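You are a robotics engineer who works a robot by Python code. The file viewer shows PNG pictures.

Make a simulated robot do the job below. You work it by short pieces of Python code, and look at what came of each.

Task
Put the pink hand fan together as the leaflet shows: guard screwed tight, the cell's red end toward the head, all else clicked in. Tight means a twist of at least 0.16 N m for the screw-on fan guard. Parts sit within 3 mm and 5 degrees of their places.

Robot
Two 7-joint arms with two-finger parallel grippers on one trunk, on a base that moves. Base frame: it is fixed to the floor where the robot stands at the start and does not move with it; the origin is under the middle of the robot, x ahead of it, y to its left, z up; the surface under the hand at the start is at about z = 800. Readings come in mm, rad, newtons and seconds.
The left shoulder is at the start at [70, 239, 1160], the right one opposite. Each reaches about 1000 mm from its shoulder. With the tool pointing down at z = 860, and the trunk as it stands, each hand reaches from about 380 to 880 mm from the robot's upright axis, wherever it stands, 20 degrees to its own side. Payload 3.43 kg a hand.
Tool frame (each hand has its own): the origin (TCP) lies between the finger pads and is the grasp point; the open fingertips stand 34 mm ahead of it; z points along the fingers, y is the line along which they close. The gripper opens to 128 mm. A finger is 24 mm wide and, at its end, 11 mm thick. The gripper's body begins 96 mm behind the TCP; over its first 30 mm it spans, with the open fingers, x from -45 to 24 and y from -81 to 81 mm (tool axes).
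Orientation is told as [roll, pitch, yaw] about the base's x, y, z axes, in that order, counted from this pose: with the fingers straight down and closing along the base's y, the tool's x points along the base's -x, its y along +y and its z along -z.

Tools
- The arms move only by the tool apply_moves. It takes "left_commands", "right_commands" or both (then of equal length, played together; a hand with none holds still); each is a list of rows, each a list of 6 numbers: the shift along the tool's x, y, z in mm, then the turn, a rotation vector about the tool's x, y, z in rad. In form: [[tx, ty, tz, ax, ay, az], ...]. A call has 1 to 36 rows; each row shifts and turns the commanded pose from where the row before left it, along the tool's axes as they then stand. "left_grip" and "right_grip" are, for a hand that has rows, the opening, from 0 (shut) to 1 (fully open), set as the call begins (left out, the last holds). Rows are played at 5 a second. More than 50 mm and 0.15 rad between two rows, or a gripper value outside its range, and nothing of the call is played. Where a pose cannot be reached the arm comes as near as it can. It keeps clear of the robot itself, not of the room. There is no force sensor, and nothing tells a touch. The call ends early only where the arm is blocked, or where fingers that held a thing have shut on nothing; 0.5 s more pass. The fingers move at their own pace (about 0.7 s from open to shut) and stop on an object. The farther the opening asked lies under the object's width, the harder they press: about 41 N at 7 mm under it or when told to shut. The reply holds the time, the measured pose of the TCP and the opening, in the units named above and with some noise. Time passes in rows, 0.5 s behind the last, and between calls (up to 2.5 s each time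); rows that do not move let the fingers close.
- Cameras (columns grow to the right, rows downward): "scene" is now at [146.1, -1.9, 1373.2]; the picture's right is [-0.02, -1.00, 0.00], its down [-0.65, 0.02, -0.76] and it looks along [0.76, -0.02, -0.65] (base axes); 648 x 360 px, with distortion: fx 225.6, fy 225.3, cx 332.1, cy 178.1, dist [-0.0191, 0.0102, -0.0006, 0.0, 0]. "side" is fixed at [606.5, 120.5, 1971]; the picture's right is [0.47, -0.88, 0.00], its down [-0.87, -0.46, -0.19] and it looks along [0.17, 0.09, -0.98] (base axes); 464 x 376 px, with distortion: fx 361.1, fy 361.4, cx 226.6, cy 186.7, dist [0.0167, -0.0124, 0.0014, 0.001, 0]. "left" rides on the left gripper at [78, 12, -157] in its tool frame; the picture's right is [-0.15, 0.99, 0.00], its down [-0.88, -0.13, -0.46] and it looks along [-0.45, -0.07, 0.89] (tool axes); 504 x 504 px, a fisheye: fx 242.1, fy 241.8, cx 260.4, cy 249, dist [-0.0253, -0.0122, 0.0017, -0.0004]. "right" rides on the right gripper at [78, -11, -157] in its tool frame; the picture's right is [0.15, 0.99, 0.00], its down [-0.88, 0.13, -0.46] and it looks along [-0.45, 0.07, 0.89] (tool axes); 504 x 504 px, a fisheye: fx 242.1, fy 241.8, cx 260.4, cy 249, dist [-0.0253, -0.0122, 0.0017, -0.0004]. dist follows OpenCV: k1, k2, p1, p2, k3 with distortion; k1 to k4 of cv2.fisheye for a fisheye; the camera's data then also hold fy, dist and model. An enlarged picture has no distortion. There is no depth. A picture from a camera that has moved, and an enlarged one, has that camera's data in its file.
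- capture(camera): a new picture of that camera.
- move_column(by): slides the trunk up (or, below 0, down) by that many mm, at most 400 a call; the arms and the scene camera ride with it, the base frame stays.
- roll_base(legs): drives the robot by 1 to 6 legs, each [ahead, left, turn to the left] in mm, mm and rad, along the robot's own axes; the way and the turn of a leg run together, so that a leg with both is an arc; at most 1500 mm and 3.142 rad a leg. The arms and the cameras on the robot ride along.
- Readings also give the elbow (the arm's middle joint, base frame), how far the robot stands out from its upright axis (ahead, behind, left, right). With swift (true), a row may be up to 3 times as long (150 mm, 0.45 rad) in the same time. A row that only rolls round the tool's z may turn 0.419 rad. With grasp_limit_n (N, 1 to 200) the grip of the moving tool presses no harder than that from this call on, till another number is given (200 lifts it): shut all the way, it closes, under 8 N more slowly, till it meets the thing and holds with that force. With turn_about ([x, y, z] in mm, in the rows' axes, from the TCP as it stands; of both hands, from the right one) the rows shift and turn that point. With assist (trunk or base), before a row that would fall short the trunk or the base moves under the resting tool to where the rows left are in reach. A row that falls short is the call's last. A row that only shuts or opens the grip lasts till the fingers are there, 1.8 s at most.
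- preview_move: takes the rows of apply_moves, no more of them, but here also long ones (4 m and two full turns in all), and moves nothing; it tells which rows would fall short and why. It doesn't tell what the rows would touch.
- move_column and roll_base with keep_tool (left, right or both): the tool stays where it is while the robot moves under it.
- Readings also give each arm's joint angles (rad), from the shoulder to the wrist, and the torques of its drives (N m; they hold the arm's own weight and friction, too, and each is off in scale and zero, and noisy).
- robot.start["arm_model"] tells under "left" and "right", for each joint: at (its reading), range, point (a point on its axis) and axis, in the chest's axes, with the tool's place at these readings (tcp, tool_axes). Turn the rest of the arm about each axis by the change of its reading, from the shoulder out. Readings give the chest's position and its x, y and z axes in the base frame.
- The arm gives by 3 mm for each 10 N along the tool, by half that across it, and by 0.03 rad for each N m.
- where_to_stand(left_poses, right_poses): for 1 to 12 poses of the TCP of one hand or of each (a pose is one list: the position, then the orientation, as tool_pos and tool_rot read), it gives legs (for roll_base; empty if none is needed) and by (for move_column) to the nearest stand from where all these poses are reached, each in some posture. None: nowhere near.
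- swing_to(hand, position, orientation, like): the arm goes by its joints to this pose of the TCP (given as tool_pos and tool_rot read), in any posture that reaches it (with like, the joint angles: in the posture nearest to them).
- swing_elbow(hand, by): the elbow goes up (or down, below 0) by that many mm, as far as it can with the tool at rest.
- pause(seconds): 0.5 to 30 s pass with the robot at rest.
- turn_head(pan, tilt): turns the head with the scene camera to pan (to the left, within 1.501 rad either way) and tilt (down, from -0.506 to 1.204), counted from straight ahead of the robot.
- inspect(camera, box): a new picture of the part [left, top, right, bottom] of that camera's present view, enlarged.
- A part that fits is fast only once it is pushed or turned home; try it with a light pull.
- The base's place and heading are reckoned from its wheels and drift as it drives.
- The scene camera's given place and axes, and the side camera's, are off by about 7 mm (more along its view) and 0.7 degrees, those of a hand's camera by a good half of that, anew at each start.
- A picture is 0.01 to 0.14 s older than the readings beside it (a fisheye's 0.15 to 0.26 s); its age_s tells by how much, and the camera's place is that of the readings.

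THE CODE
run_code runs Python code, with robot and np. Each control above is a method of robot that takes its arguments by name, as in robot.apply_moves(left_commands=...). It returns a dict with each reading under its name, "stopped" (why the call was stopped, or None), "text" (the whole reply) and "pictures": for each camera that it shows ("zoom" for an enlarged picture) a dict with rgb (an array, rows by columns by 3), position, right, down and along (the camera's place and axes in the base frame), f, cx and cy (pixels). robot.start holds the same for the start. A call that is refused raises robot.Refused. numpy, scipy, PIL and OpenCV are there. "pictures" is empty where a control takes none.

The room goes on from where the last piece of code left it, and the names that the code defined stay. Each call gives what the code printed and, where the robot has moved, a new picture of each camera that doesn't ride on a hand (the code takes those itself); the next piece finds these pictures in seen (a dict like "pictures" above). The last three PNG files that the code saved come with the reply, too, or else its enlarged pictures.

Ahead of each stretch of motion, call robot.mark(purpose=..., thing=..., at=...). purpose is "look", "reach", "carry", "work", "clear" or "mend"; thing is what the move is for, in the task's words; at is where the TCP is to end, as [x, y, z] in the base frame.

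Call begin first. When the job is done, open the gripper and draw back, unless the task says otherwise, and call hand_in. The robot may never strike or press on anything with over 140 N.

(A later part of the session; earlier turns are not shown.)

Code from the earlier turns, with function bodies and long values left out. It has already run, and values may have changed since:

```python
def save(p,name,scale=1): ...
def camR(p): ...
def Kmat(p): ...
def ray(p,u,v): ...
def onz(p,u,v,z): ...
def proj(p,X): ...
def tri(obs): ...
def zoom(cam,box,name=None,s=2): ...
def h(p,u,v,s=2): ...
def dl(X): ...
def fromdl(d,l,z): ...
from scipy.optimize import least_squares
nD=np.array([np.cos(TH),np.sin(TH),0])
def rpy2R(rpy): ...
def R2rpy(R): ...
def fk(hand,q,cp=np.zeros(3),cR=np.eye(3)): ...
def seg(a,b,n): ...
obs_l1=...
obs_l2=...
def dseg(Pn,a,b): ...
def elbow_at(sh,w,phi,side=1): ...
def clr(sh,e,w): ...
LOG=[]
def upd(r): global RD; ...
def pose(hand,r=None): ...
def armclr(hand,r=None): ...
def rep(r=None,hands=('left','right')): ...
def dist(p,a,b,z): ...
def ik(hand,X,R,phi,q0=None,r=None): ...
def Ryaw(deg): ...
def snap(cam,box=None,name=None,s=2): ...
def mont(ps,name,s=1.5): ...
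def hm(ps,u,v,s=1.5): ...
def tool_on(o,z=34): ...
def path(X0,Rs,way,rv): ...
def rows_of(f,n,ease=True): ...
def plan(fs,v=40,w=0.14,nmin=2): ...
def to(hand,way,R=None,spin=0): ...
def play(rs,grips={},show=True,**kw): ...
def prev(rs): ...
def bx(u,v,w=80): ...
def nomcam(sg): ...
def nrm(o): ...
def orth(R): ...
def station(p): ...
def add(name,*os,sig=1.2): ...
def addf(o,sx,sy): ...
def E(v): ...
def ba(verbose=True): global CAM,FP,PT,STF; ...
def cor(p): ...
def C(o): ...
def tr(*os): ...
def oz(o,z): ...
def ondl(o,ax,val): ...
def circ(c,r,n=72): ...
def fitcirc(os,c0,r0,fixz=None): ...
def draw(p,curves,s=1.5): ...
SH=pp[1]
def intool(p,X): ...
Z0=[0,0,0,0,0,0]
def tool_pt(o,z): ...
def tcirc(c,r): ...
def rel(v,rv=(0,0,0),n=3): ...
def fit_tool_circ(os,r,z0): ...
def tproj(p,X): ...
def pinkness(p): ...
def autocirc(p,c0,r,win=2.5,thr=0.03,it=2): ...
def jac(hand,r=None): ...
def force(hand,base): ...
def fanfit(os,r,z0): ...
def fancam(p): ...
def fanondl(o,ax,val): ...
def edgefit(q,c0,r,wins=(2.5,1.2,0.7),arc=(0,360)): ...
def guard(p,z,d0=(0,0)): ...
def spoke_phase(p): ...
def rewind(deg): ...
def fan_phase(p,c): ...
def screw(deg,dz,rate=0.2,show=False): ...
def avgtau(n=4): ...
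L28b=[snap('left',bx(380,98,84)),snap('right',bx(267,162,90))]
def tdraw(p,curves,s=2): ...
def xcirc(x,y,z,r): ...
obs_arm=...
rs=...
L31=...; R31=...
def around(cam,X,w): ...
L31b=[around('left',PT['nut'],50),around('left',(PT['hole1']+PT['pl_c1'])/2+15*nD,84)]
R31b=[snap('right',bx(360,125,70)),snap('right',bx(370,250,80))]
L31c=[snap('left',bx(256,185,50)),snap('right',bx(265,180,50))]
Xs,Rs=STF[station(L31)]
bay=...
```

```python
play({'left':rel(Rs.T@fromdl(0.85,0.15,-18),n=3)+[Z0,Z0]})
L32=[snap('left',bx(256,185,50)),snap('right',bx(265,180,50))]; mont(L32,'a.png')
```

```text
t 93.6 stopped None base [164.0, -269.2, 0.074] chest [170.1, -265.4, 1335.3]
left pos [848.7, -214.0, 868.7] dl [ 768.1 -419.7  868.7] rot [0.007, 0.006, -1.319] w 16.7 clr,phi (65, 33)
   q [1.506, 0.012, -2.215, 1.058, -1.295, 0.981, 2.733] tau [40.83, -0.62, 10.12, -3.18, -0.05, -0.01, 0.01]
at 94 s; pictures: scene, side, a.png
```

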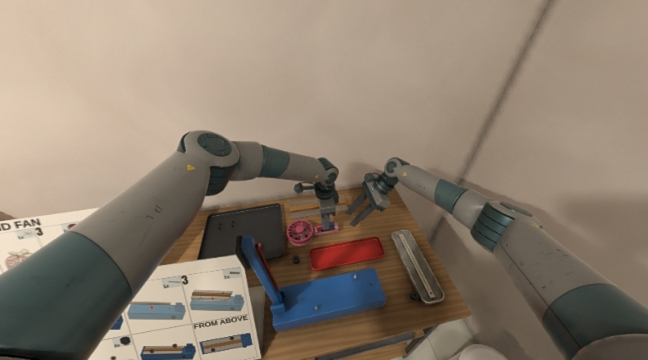

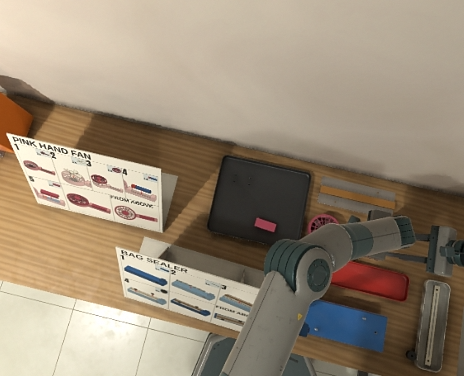

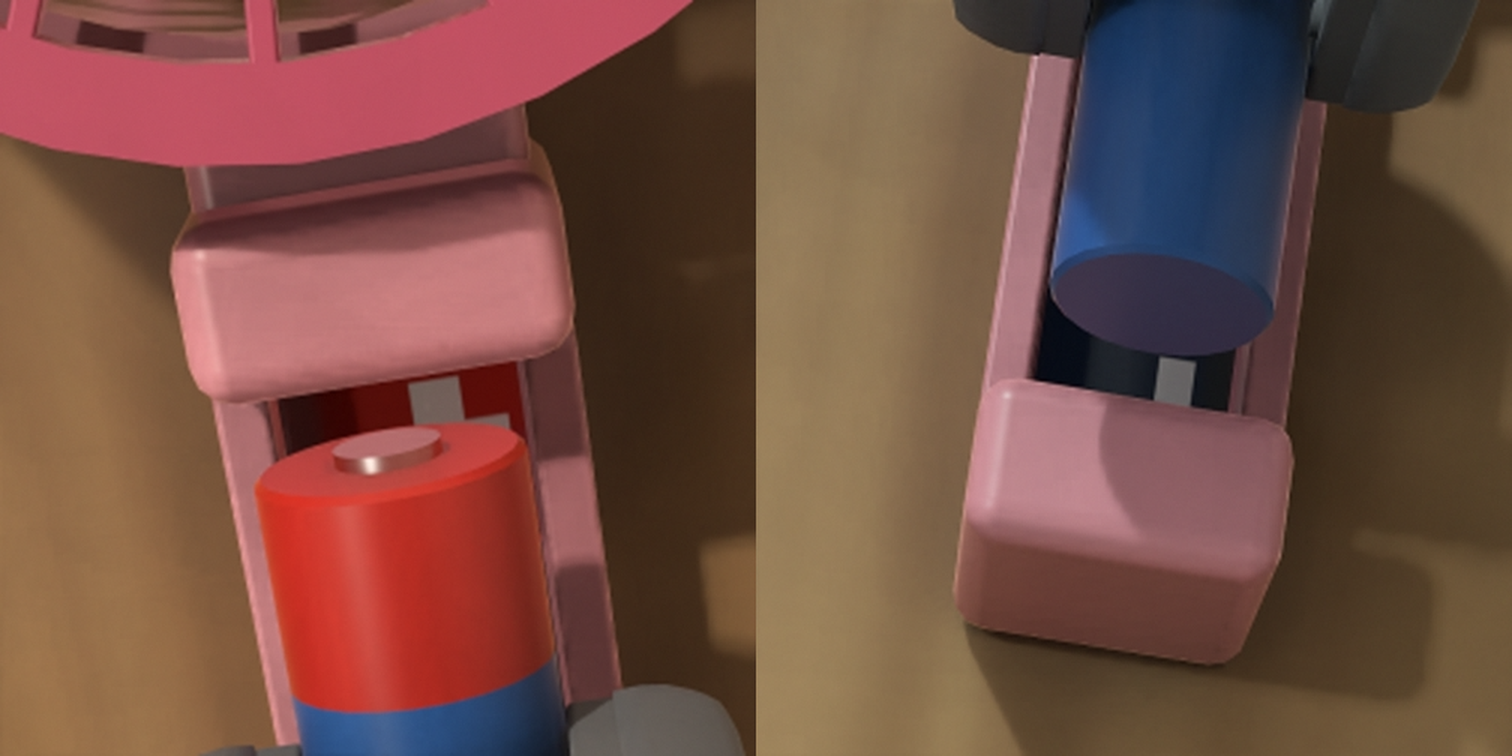

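```python
def withst(p,ref):
    q=cor(ref); q=dict(q); q.update(f=p['f'],cx=p['cx'],cy=p['cy'],rgb=p['rgb']); return q
def shift(lefts,rights,Lref,Rref):
    def f(t):
        r=[]
        for X,o in lefts: r+=list(proj(withst(o[0],Lref),X-t)[0]-o[1:])
        for X,o in rights: r+=list(proj(withst(o[0],Rref),X+t)[0]-o[1:])
        return r
    s=least_squares(f,np.zeros(3)); print('shift',dl(s.x).round(2),np.round(s.fun,1)); return dl(s.x)
W=lambda o,z:onz(*C(o),z)
t=shift([(W(hm(L31c,419,330),803.3),hm(L32,409,384)),(W(hm(L31c,465,323),803.3),hm(L32,459,376)),(W(hm(L31c,208,201),824.5),hm(L32,180,251))],[(W(hm(L31c,1180,200),854.9),hm(L32,1163,302.5))],L31,R31)
print('cell centre',np.array([768,-419.95,855.1])+t)
```

```text
shift [  0.82   0.68 -17.53] [ 0.4 -0.3 -0.1  0.1  0.2  0.1  0.5  0.2]
cell centre [ 768.816 -419.268  837.57 ]
at 94 s; pictures: none, as the robot has not moved
```

```python
tb=np.mean([l['left_joint torques'] for l in LOG[-2:]],0)
play({'left':[[-0.55,0.05,2,0,0,0]]+rel(Rs.T@fromdl(0,0,-19.3),n=5)+[Z0,Z0]}); print('F',force('left',tb))
L33=[snap('left',bx(256,185,50)),snap('right',bx(265,180,50))]; mont(L33,'a.png')
L33b=[snap('left',bx(262,222,120)),snap('right',bx(267,162,90))]; mont(L33b,'b.png'); A5=zoom('scene',[305,215,350,241],'c.png')
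```

```text
t 95.3 stopped None base [164.0, -269.2, 0.074] chest [170.4, -266.5, 1334.9]
left pos [849.5, -213.9, 849.3] dl [ 768.9 -419.8  849.3] rot [0.007, 0.006, -1.317] w 16.7 clr,phi (49, 32)
   q [1.466, -0.002, -2.218, 1.009, -1.3, 0.972, 2.71] tau [37.97, -1.67, 9.11, -4.1, -0.14, -0.13, -0.03]
F [-0.8  0.3  4.2]
at 95 s; pictures: scene, side, a.png, b.png, c.png
```

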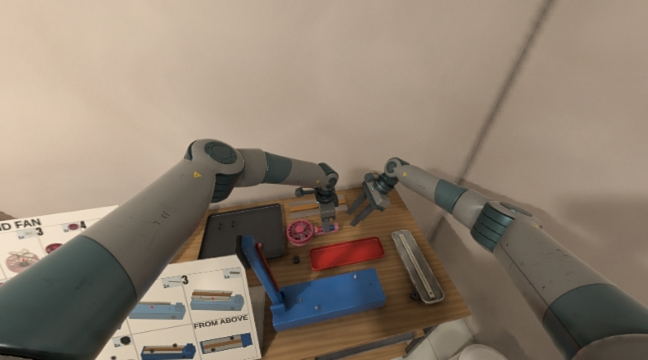

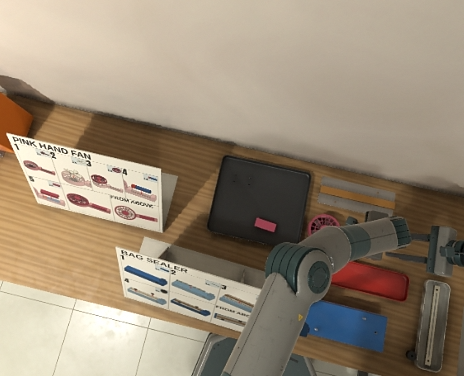

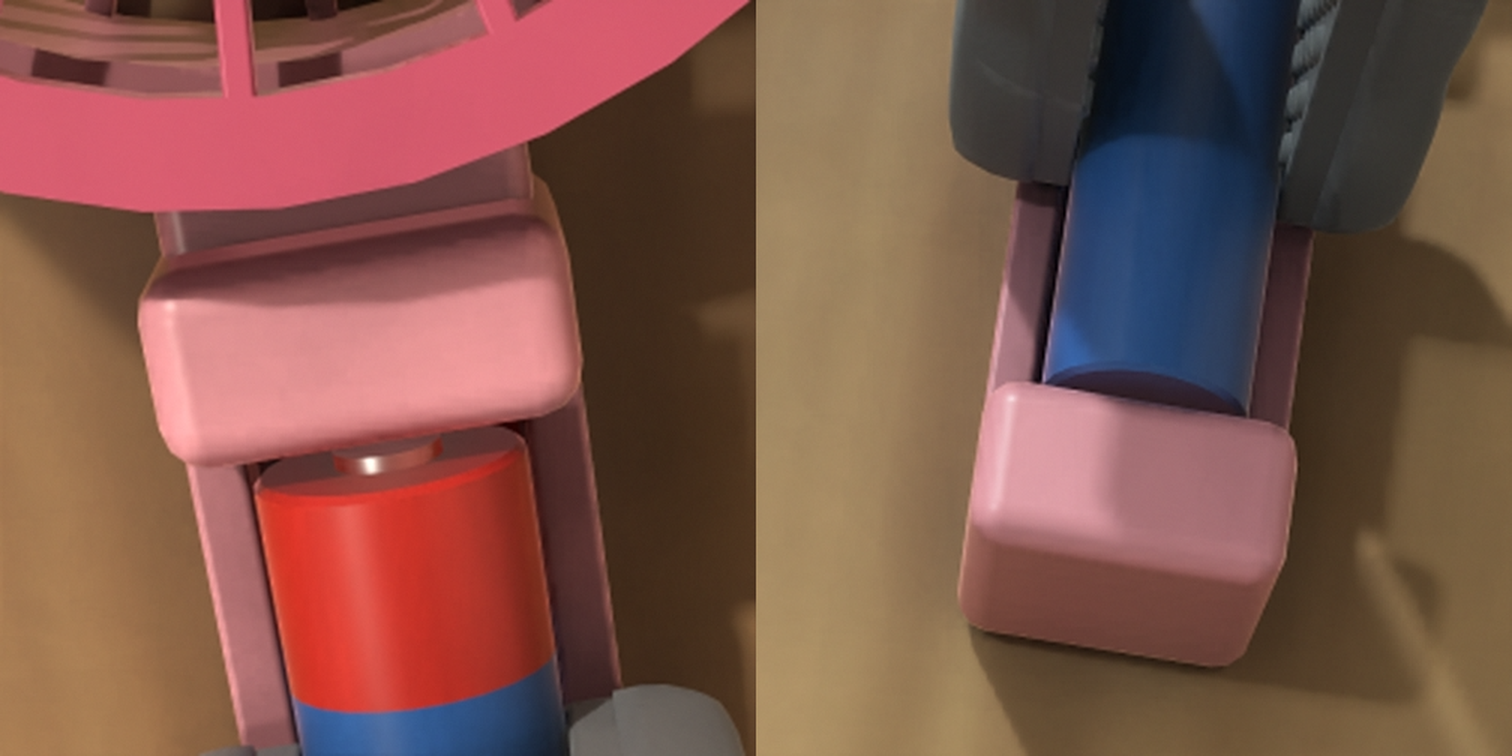

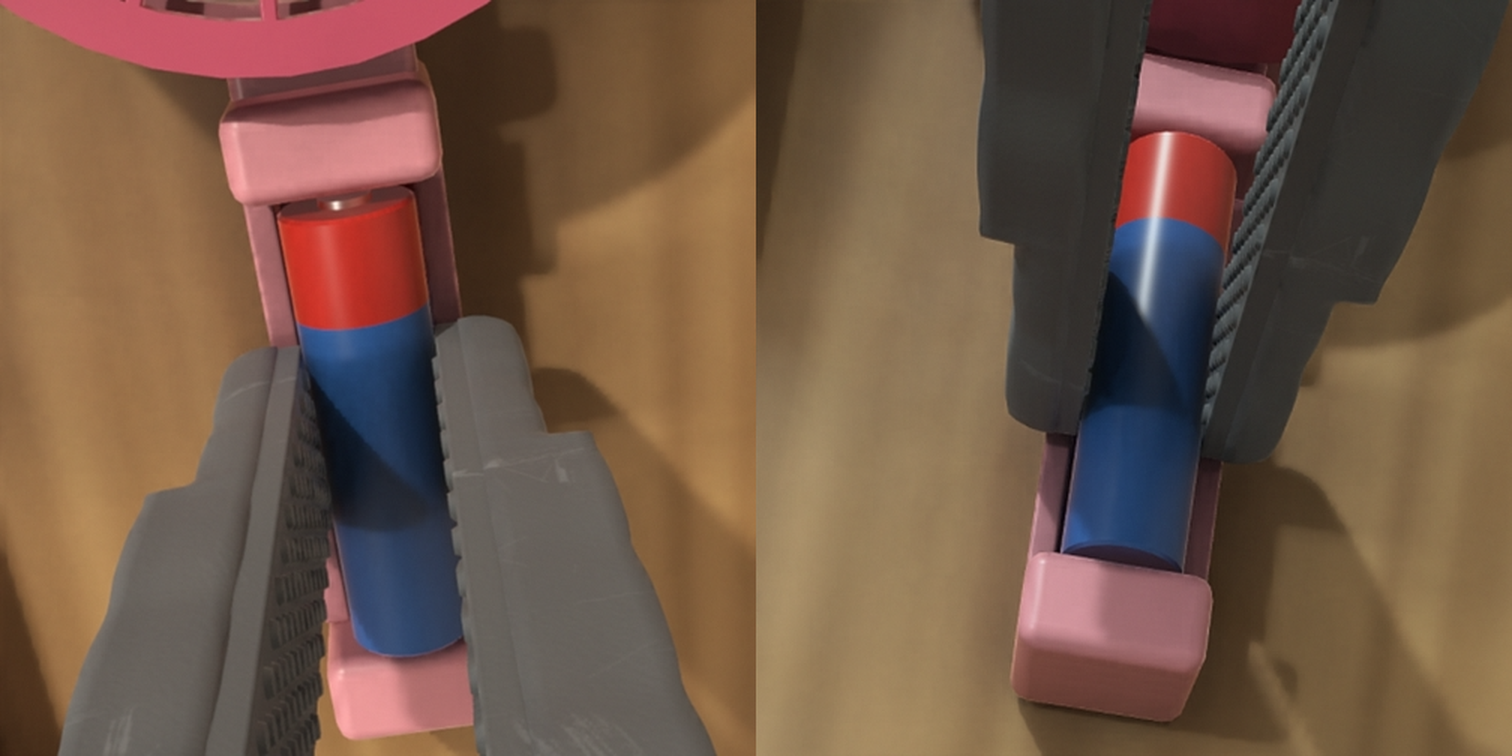

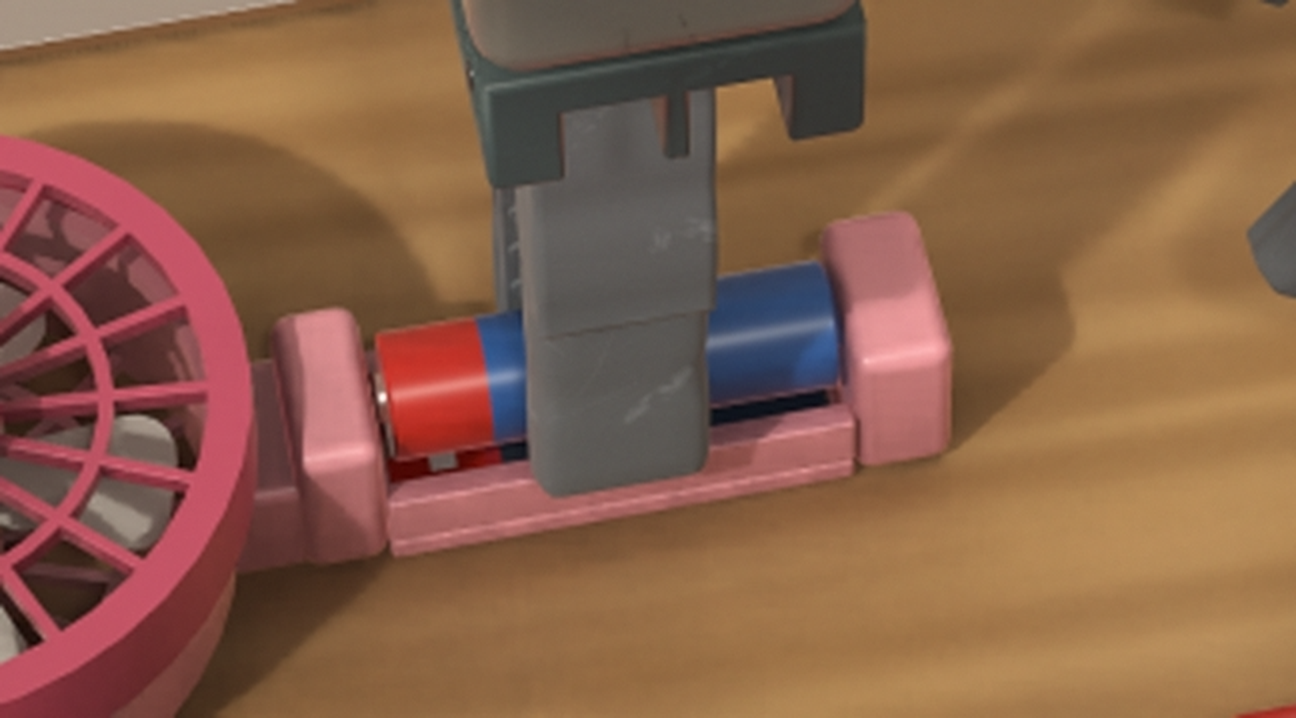

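```python
t=shift([(W(hm(L31c,208,201),824.5),hm(L33,150,303)),(W(hm(L31c,288,26),834.3),hm(L33,239,97)),(W(hm(L31c,546,54),834.3),hm(L33,545,134))],[(W(hm(L31c,1185,140),863.3),hm(L33,1151,368))],L31,R31)
print('cell centre',np.array([768,-419.95,855.1])+t)
A6=zoom('scene',[314,223,326,236],'a.png');A7=zoom('scene',[327,221,340,234],'b.png')
print(LOG[-1]['left_joint torques'],LOG[-2]['left_joint torques'],LOG[-3]['left_joint torques'])
A8=zoom('scene',[150,120,300,300],'c.png')
```

```text
shift [  1.42   0.53 -36.93] [-2.8 -1.1 -1.6  1.6  1.9 -0.9 -3.  -1.7]
cell centre [ 769.422 -419.422  818.17 ]
[37.97, -1.67, 9.11, -4.1, -0.14, -0.13, -0.03] [40.83, -0.62, 10.12, -3.18, -0.05, -0.01, 0.01] [39.94, -0.65, 10.14, -3.48, -0.02, 0.01, -0.04]
at 95 s; pictures: a.png, b.png, c.png
```

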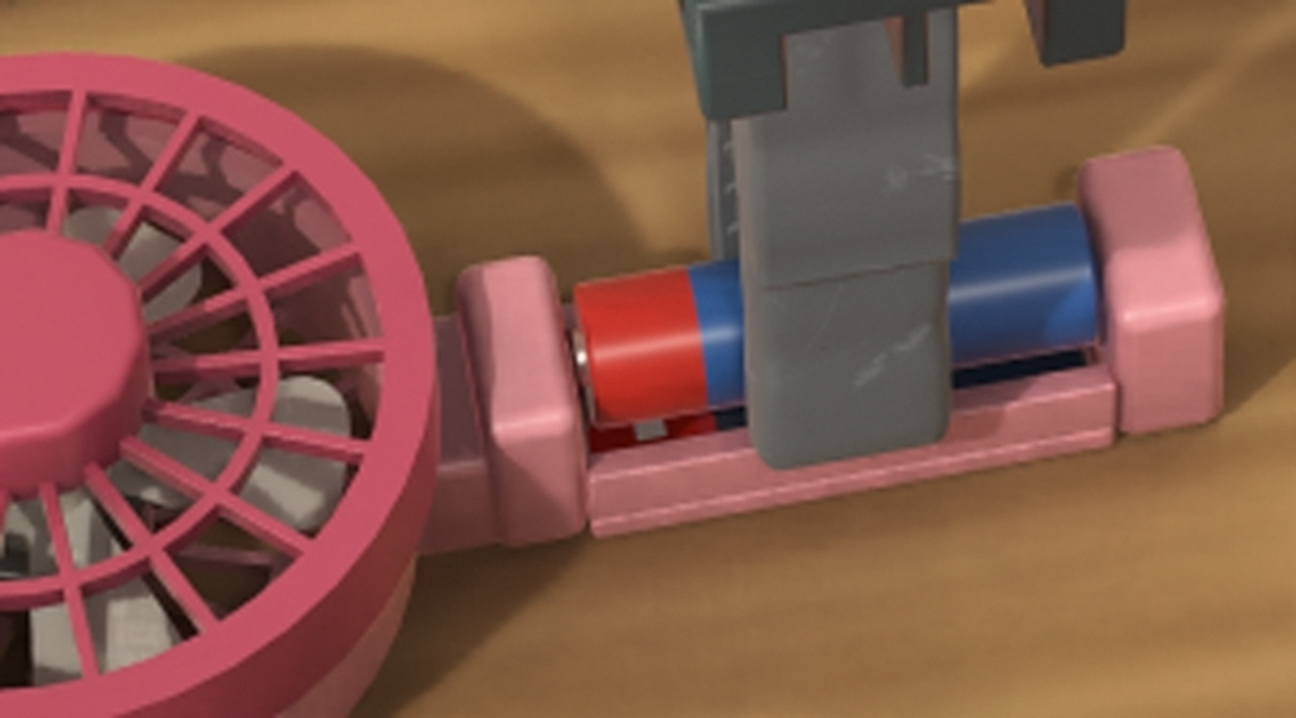

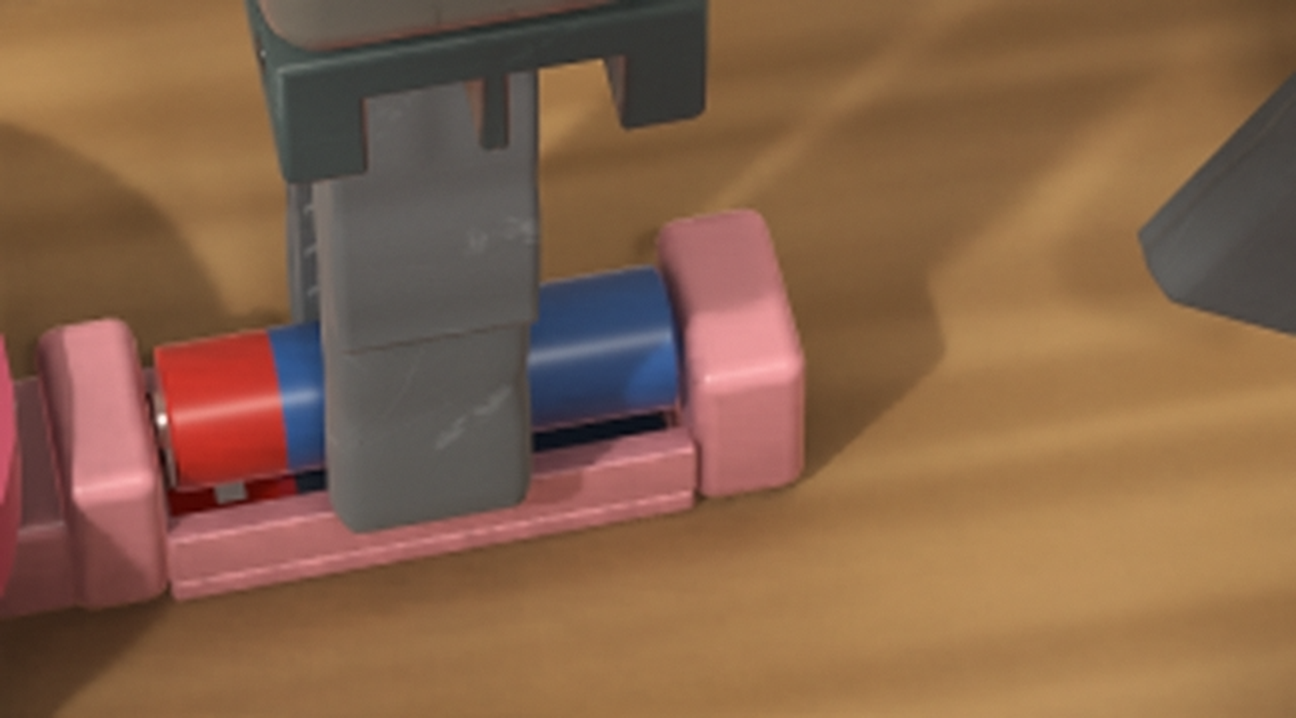

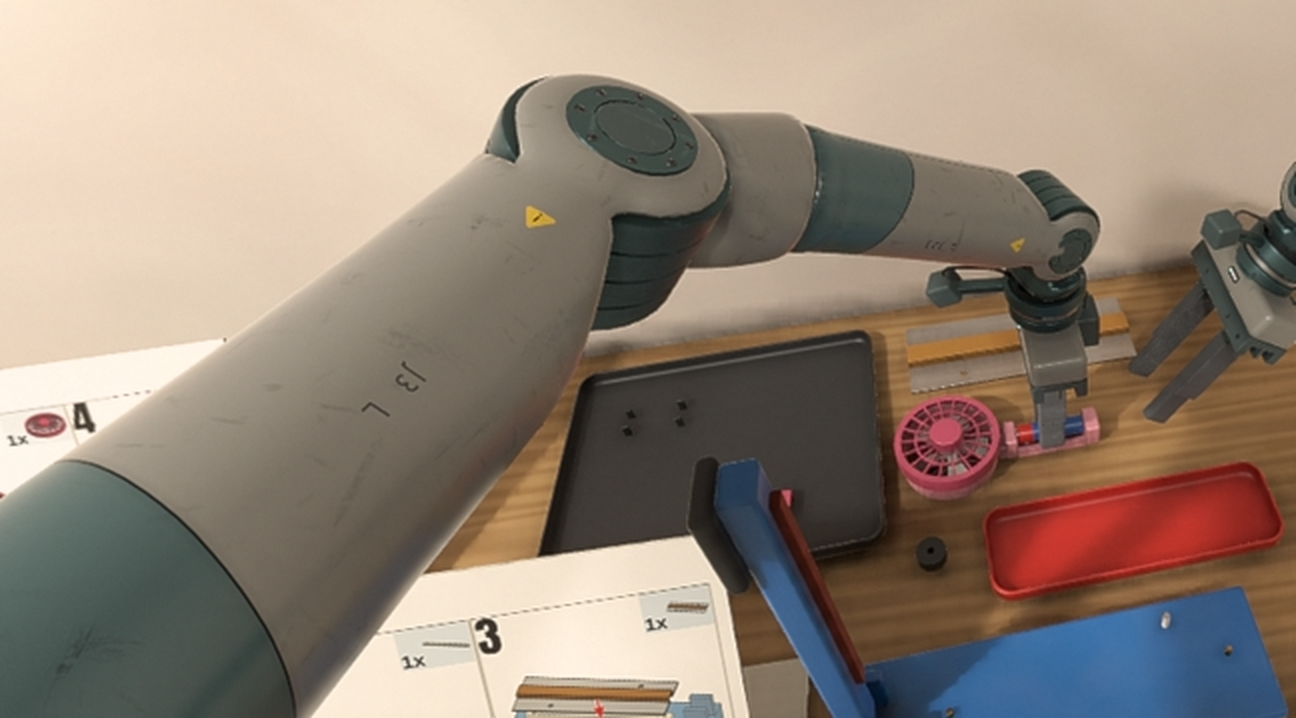

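```python
robot.mark(purpose='work',thing='press the cell into its bay',at=fromdl(768.8,-420,846).round().tolist())
play({'left':rel([0,0,4.5],n=3)+[Z0,Z0]}); print('F',force('left',tb))
L34=[snap('left',bx(256,185,50)),snap('right',bx(265,180,50))]; mont(L34,'a.png')
A5=zoom('scene',[305,215,350,241],'c.png')
```

```text
t 96.4 stopped None base [164.0, -269.1, 0.074] chest [167.1, -266.0, 1335.1]
left pos [849.3, -213.7, 847.2] dl [ 768.7 -419.5  847.2] rot [0.005, 0.004, -1.319] w 16.7 clr,phi (47, 32)
   q [1.459, -0.005, -2.217, 0.997, -1.299, 0.974, 2.702] tau [33.58, -1.51, 8.13, -3.68, -0.21, -0.43, -0.08]
F [-1.6  1.2 11.5]
at 96 s; pictures: scene, side, a.png, c.png
```

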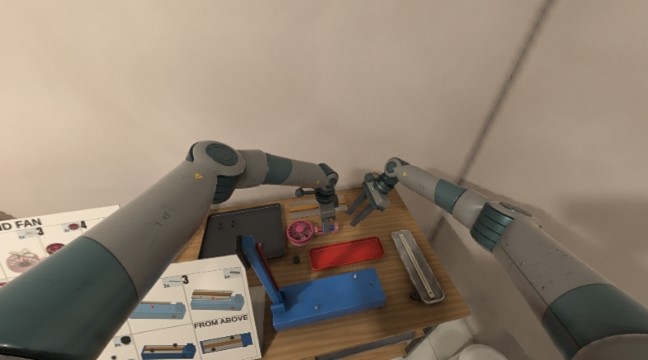

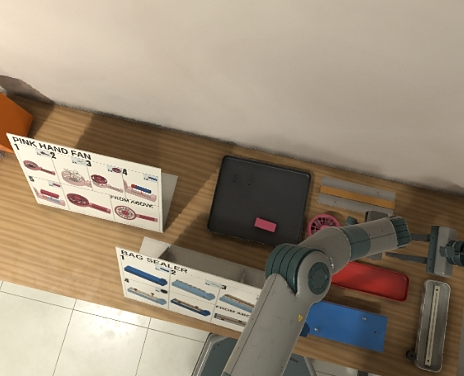

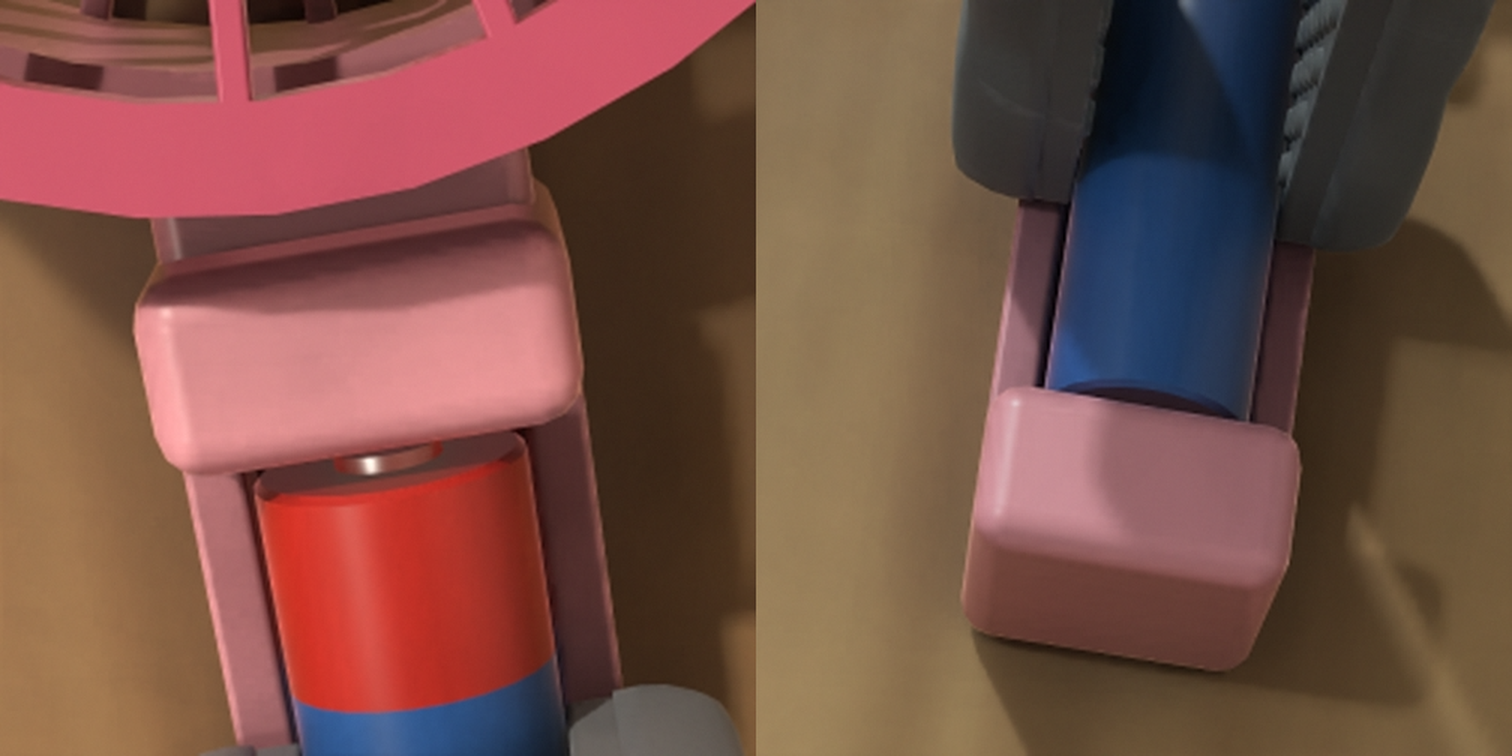

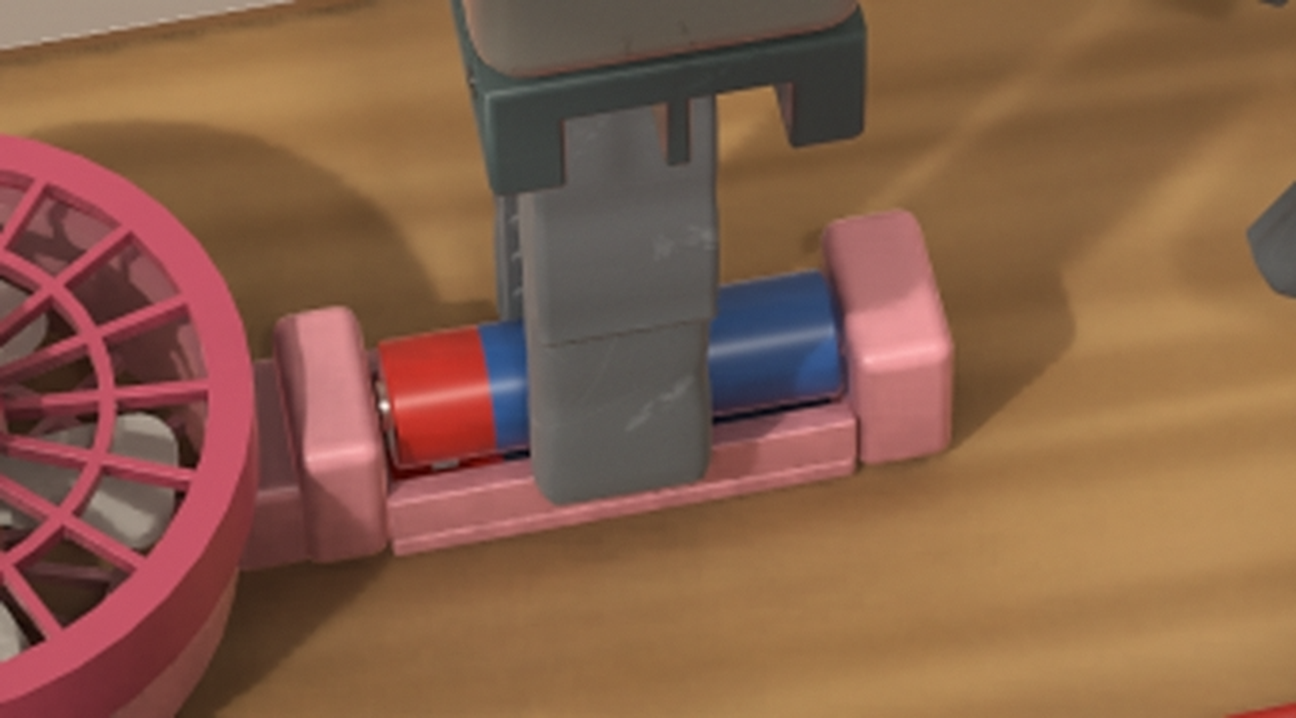

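```python
play({'left':[[0,0,-4.5,0,0,0]]},show=False)
play({'left':[Z0]+rel([0,0,-15.5],n=2)},{'left':28})
A5=zoom('scene',[305,215,350,241],'a.png')
play({'left':[Z0]+rel([0,0,15],n=6)+[Z0,Z0]},{'left':3}); print('F',force('left',tb))
L35=[snap('left',bx(256,185,50)),snap('right',bx(265,180,50))]; mont(L35,'b.png')
A5=zoom('scene',[305,215,350,241],'c.png')
```

```text
t 98.4 stopped None base [164.0, -269.2, 0.074] chest [170.7, -266.3, 1335.4]
left pos [850.1, -214.7, 863.1] dl [ 769.3 -420.7  863.1] rot [0.003, 0.005, -1.32] w 28.1 clr,phi (60, 32)
   q [1.491, 0.009, -2.211, 1.04, -1.297, 0.983, 2.723] tau [41.18, -0.66, 9.63, -3.22, -0.07, -0.04, -0.03]
t 100.9 stopped None base [164.0, -269.1, 0.074] chest [167.8, -265.5, 1334.4]
left pos [850.2, -214.6, 854.8] dl [ 769.4 -420.6  854.8] rot [0.003, 0.001, -1.317] w 3.7 clr,phi (51, 32)
   q [1.47, 0.0, -2.208, 1.005, -1.295, 0.981, 2.704] tau [27.74, -1.45, 5.85, -3.21, -0.32, -0.6, -0.07]
F [-2.4  1.6 21.5]
at 101 s; pictures: scene, side, a.png, b.png, c.png
```

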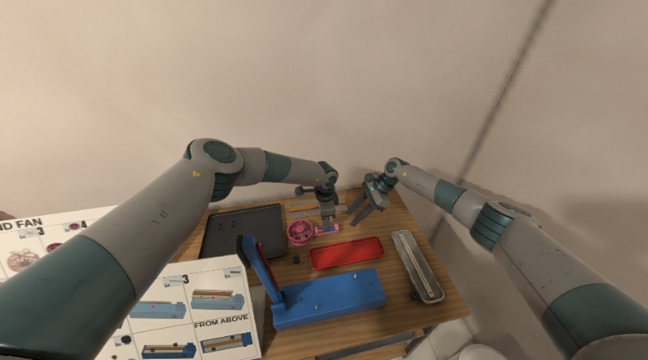

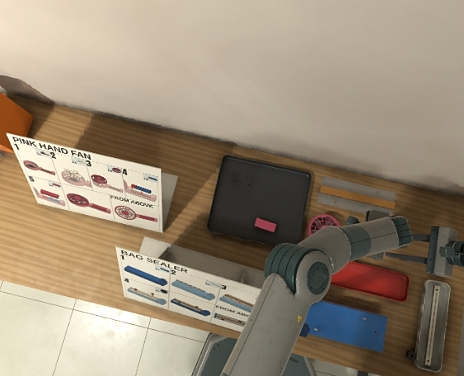

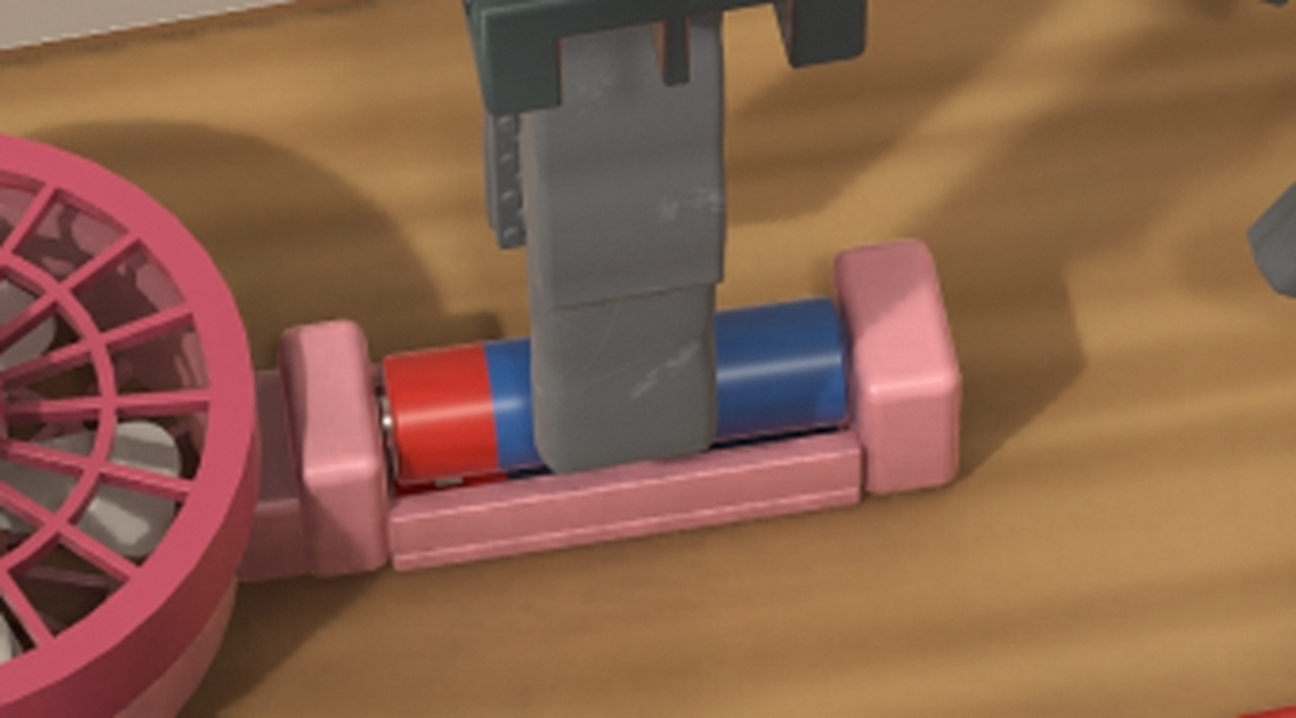

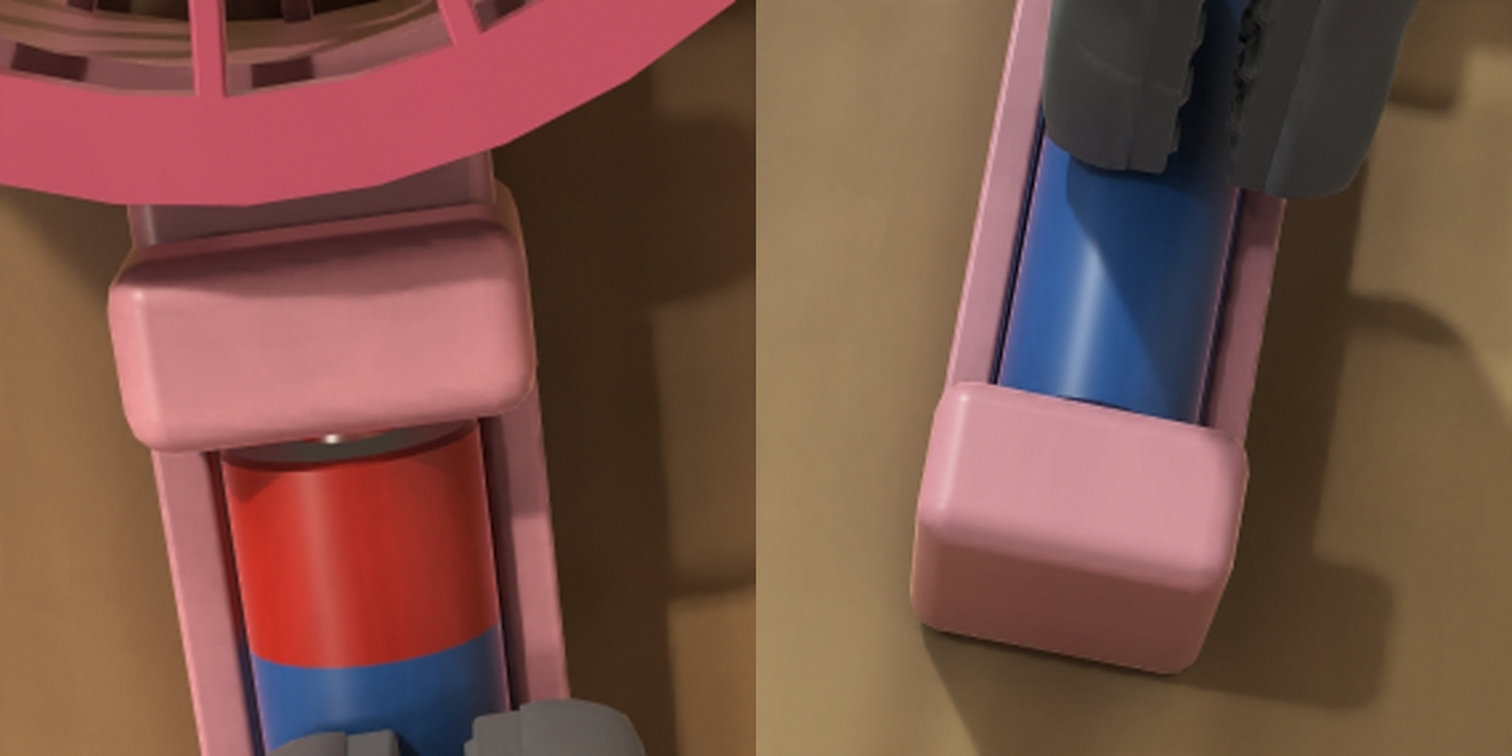

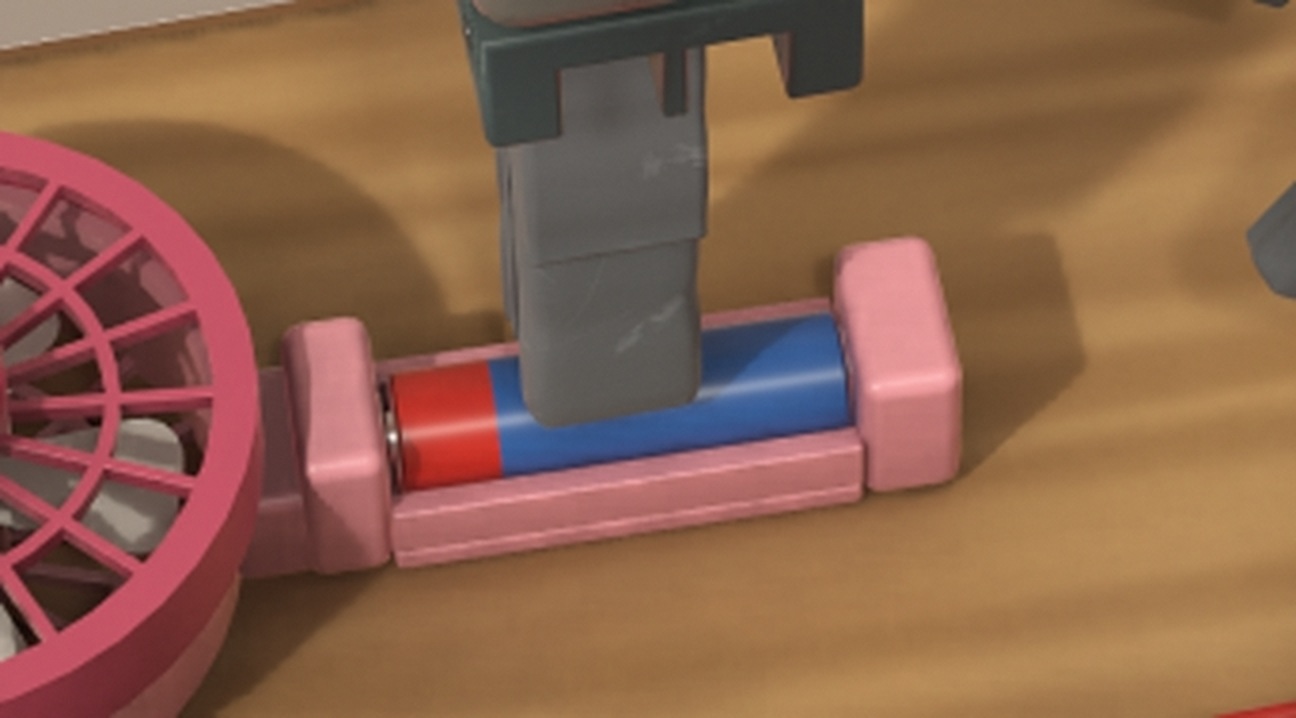

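```python
play({'left':rel([0,0,4.5],n=2)+[Z0,Z0]}); print('F',force('left',tb))
L36=[snap('left',bx(256,185,50)),snap('right',bx(265,180,50))]; mont(L36,'b.png')
zw=34+8.3
ws=[tool_pt(hm(L35,*uv),zw).round(2) for uv in [(153,460),(203,750),(530,410),(570,695)]]; print(ws)
print([np.degrees(np.arctan2(*(ws[i]-ws[i+1])[[1,0]])) for i in (0,2)])
ws=[dl(onz(withst(L35[1],R31),*hm(L35,*uv)[1:],812.6)).round(2) for uv in [(1018,5),(945,385),(1286,205),(1243,440)]]; print(ws)
print([np.degrees(np.arctan2(*(ws[i]-ws[i+1])[[0,1]])) for i in (0,2)])
```

```text
t 101.8 stopped None base [164.0, -269.1, 0.074] chest [165.7, -266.5, 1335.8]
left pos [850.4, -214.6, 854.6] dl [ 769.6 -420.7  854.6] rot [0.001, 0.001, -1.317] w 4.5 clr,phi (50, 32)
   q [1.464, -0.002, -2.206, 0.995, -1.292, 0.986, 2.695] tau [22.02, -2.07, 4.02, -2.98, -0.46, -1.09, -0.13]
F [-3.7  2.9 31.7]
[array([ 30.68, -16.71,  42.3 ]), array([  9.59, -17.3 ,  42.3 ]), array([30.04,  9.47, 42.3 ]), array([ 9.58,  9.49, 42.3 ])]
[np.float64(1.6024511786545668), np.float64(-0.05600758676796451)]
[array([ 753.52, -413.66,  812.6 ]), array([ 752.14, -450.31,  812.6 ]), array([ 779.82, -428.18,  812.6 ]), array([ 778.8 , -450.78,  812.6 ])]
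[np.float64(2.1563667195785494), np.float64(2.5841620491402066)]
at 102 s; pictures: scene, side, b.png
```

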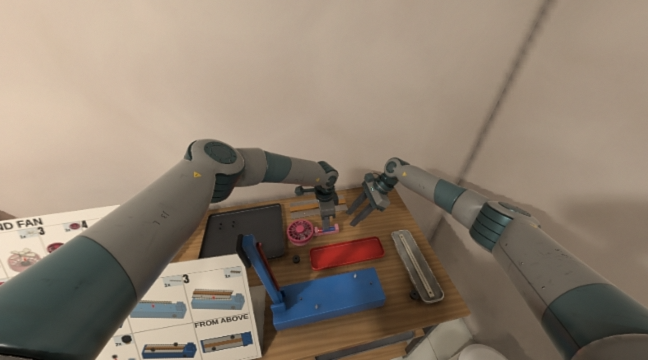

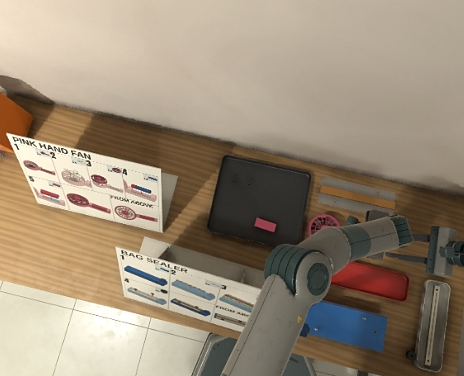

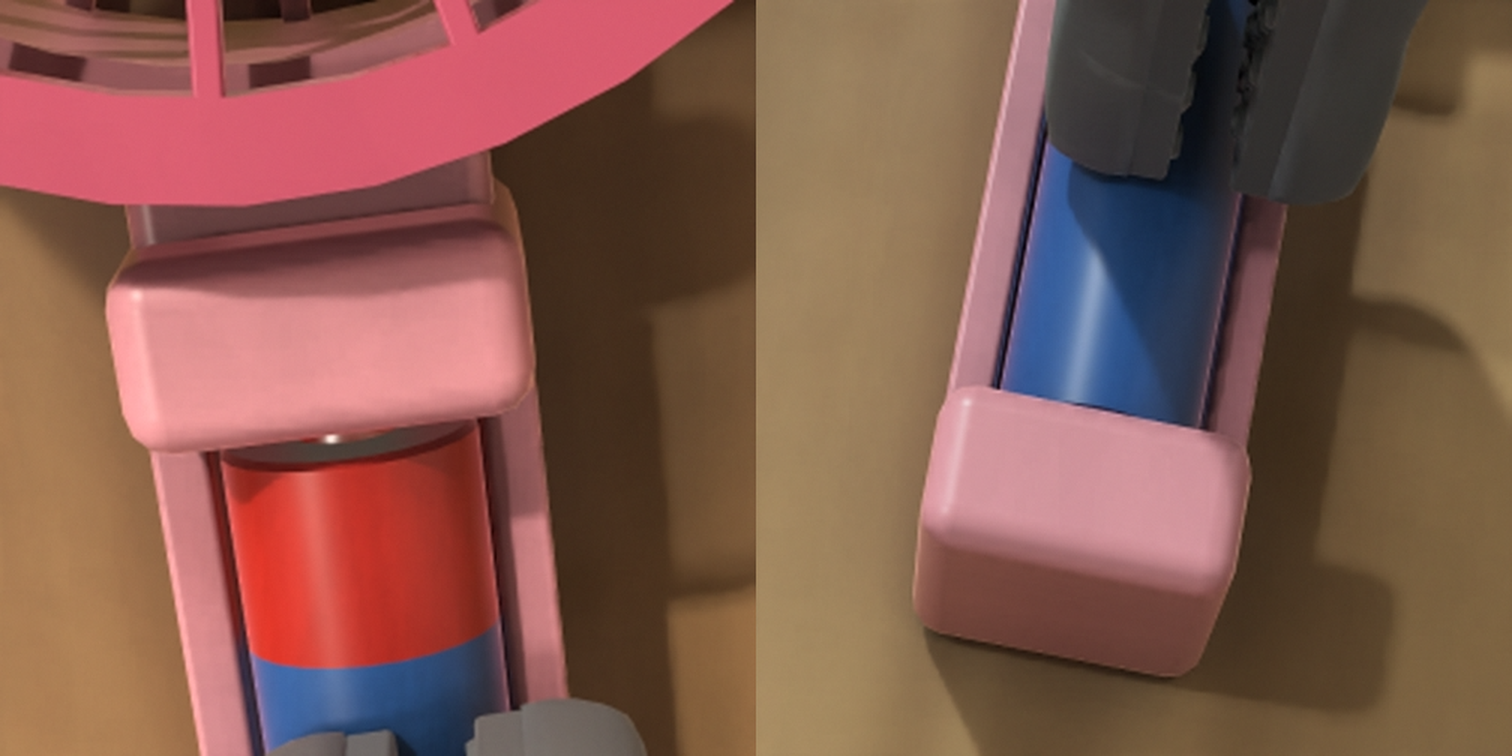

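```python
robot.mark(purpose='work',thing='light pull on the cell',at=fromdl(766.3,-420,851).round().tolist())
play({'left':rel([0,0,-14.5],n=3)},show=False)
play({'left':[[0.3,-1.7,0,0,0,0.018],[0.3,-1.7,0,0,0,0.018],Z0]+rel([0,0,10.0],n=3)+[Z0]},{'left':28}); print('F',force('left',tb))
L37=[snap('left',bx(262,222,120)),snap('right',bx(267,162,90))]; mont(L37,'a.png')
```

```text
t 104.5 stopped None base [164.0, -269.1, 0.074] chest [170.5, -265.3, 1335.4]
left pos [847.4, -214.4, 847.7] dl [ 766.7 -419.7  847.7] rot [0.001, -0.001, -1.354] w 27.6 clr,phi (51, 32)
   q [1.464, 0.007, -2.211, 1.026, -1.309, 0.967, 2.686] tau [39.71, -1.99, 9.84, -4.08, -0.03, -0.08, -0.06]
F [-0.2  0.3  1.1]
at 104 s; pictures: scene, side, a.png
```

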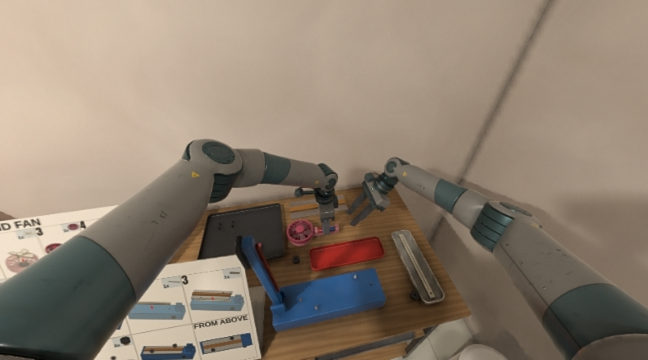

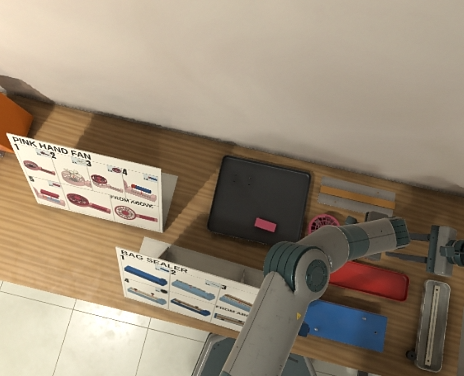

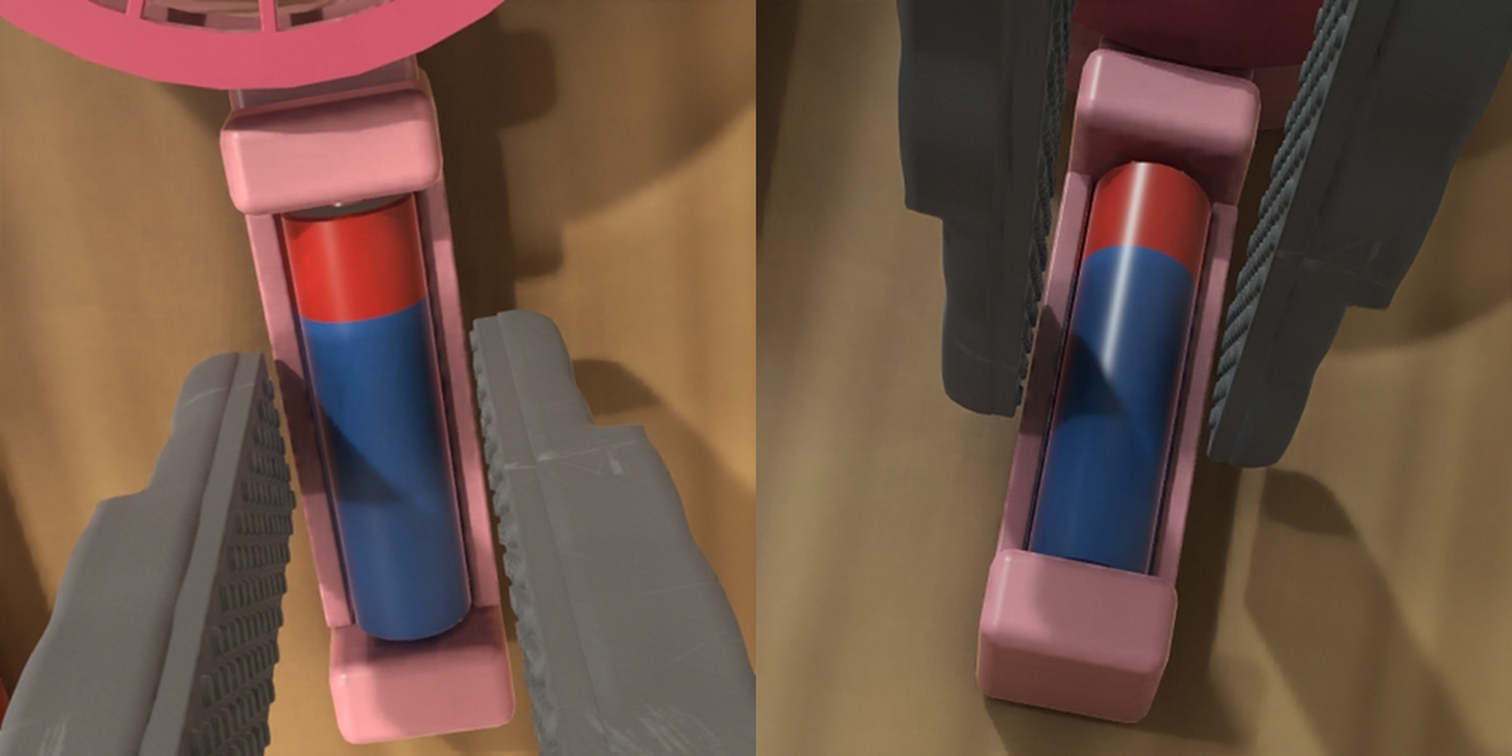

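```python
play({'left':[Z0]},{'left':0})
L38=[snap('left',bx(262,222,120)),snap('right',bx(267,162,90))]; mont(L38,'a.png')
if RD['left_grip_width']<20:
    play({'left':rel([0,0,-4],n=2)+[Z0,Z0]}); print('F',force('left',tb))
    L39=[snap('left',bx(262,222,120)),snap('right',bx(267,162,90))]; mont(L39,'b.png')
```

```text
t 105.5 stopped None base [164.0, -269.2, 0.074] chest [170.3, -265.4, 1335.4]
left pos [847.1, -214.1, 847.6] dl [ 766.5 -419.4  847.6] rot [0.004, 0.0, -1.356] w 16.9 clr,phi (52, 32)
   q [1.466, 0.007, -2.213, 1.031, -1.314, 0.963, 2.691] tau [39.14, -1.49, 9.74, -4.18, -0.1, 0.06, -0.05]
t 107.2 stopped None base [164.0, -269.1, 0.074] chest [170.7, -265.3, 1335.4]
left pos [846.8, -214.1, 851.2] dl [ 766.2 -419.3  851.2] rot [0.004, -0.002, -1.356] w 16.9 clr,phi (54, 32)
   q [1.473, 0.01, -2.213, 1.042, -1.314, 0.965, 2.697] tau [41.85, -0.76, 10.02, -3.69, -0.09, 0.08, 0.01]
F [-0.2 -0.4 -1.8]
at 107 s; pictures: scene, side, a.png, b.png
```

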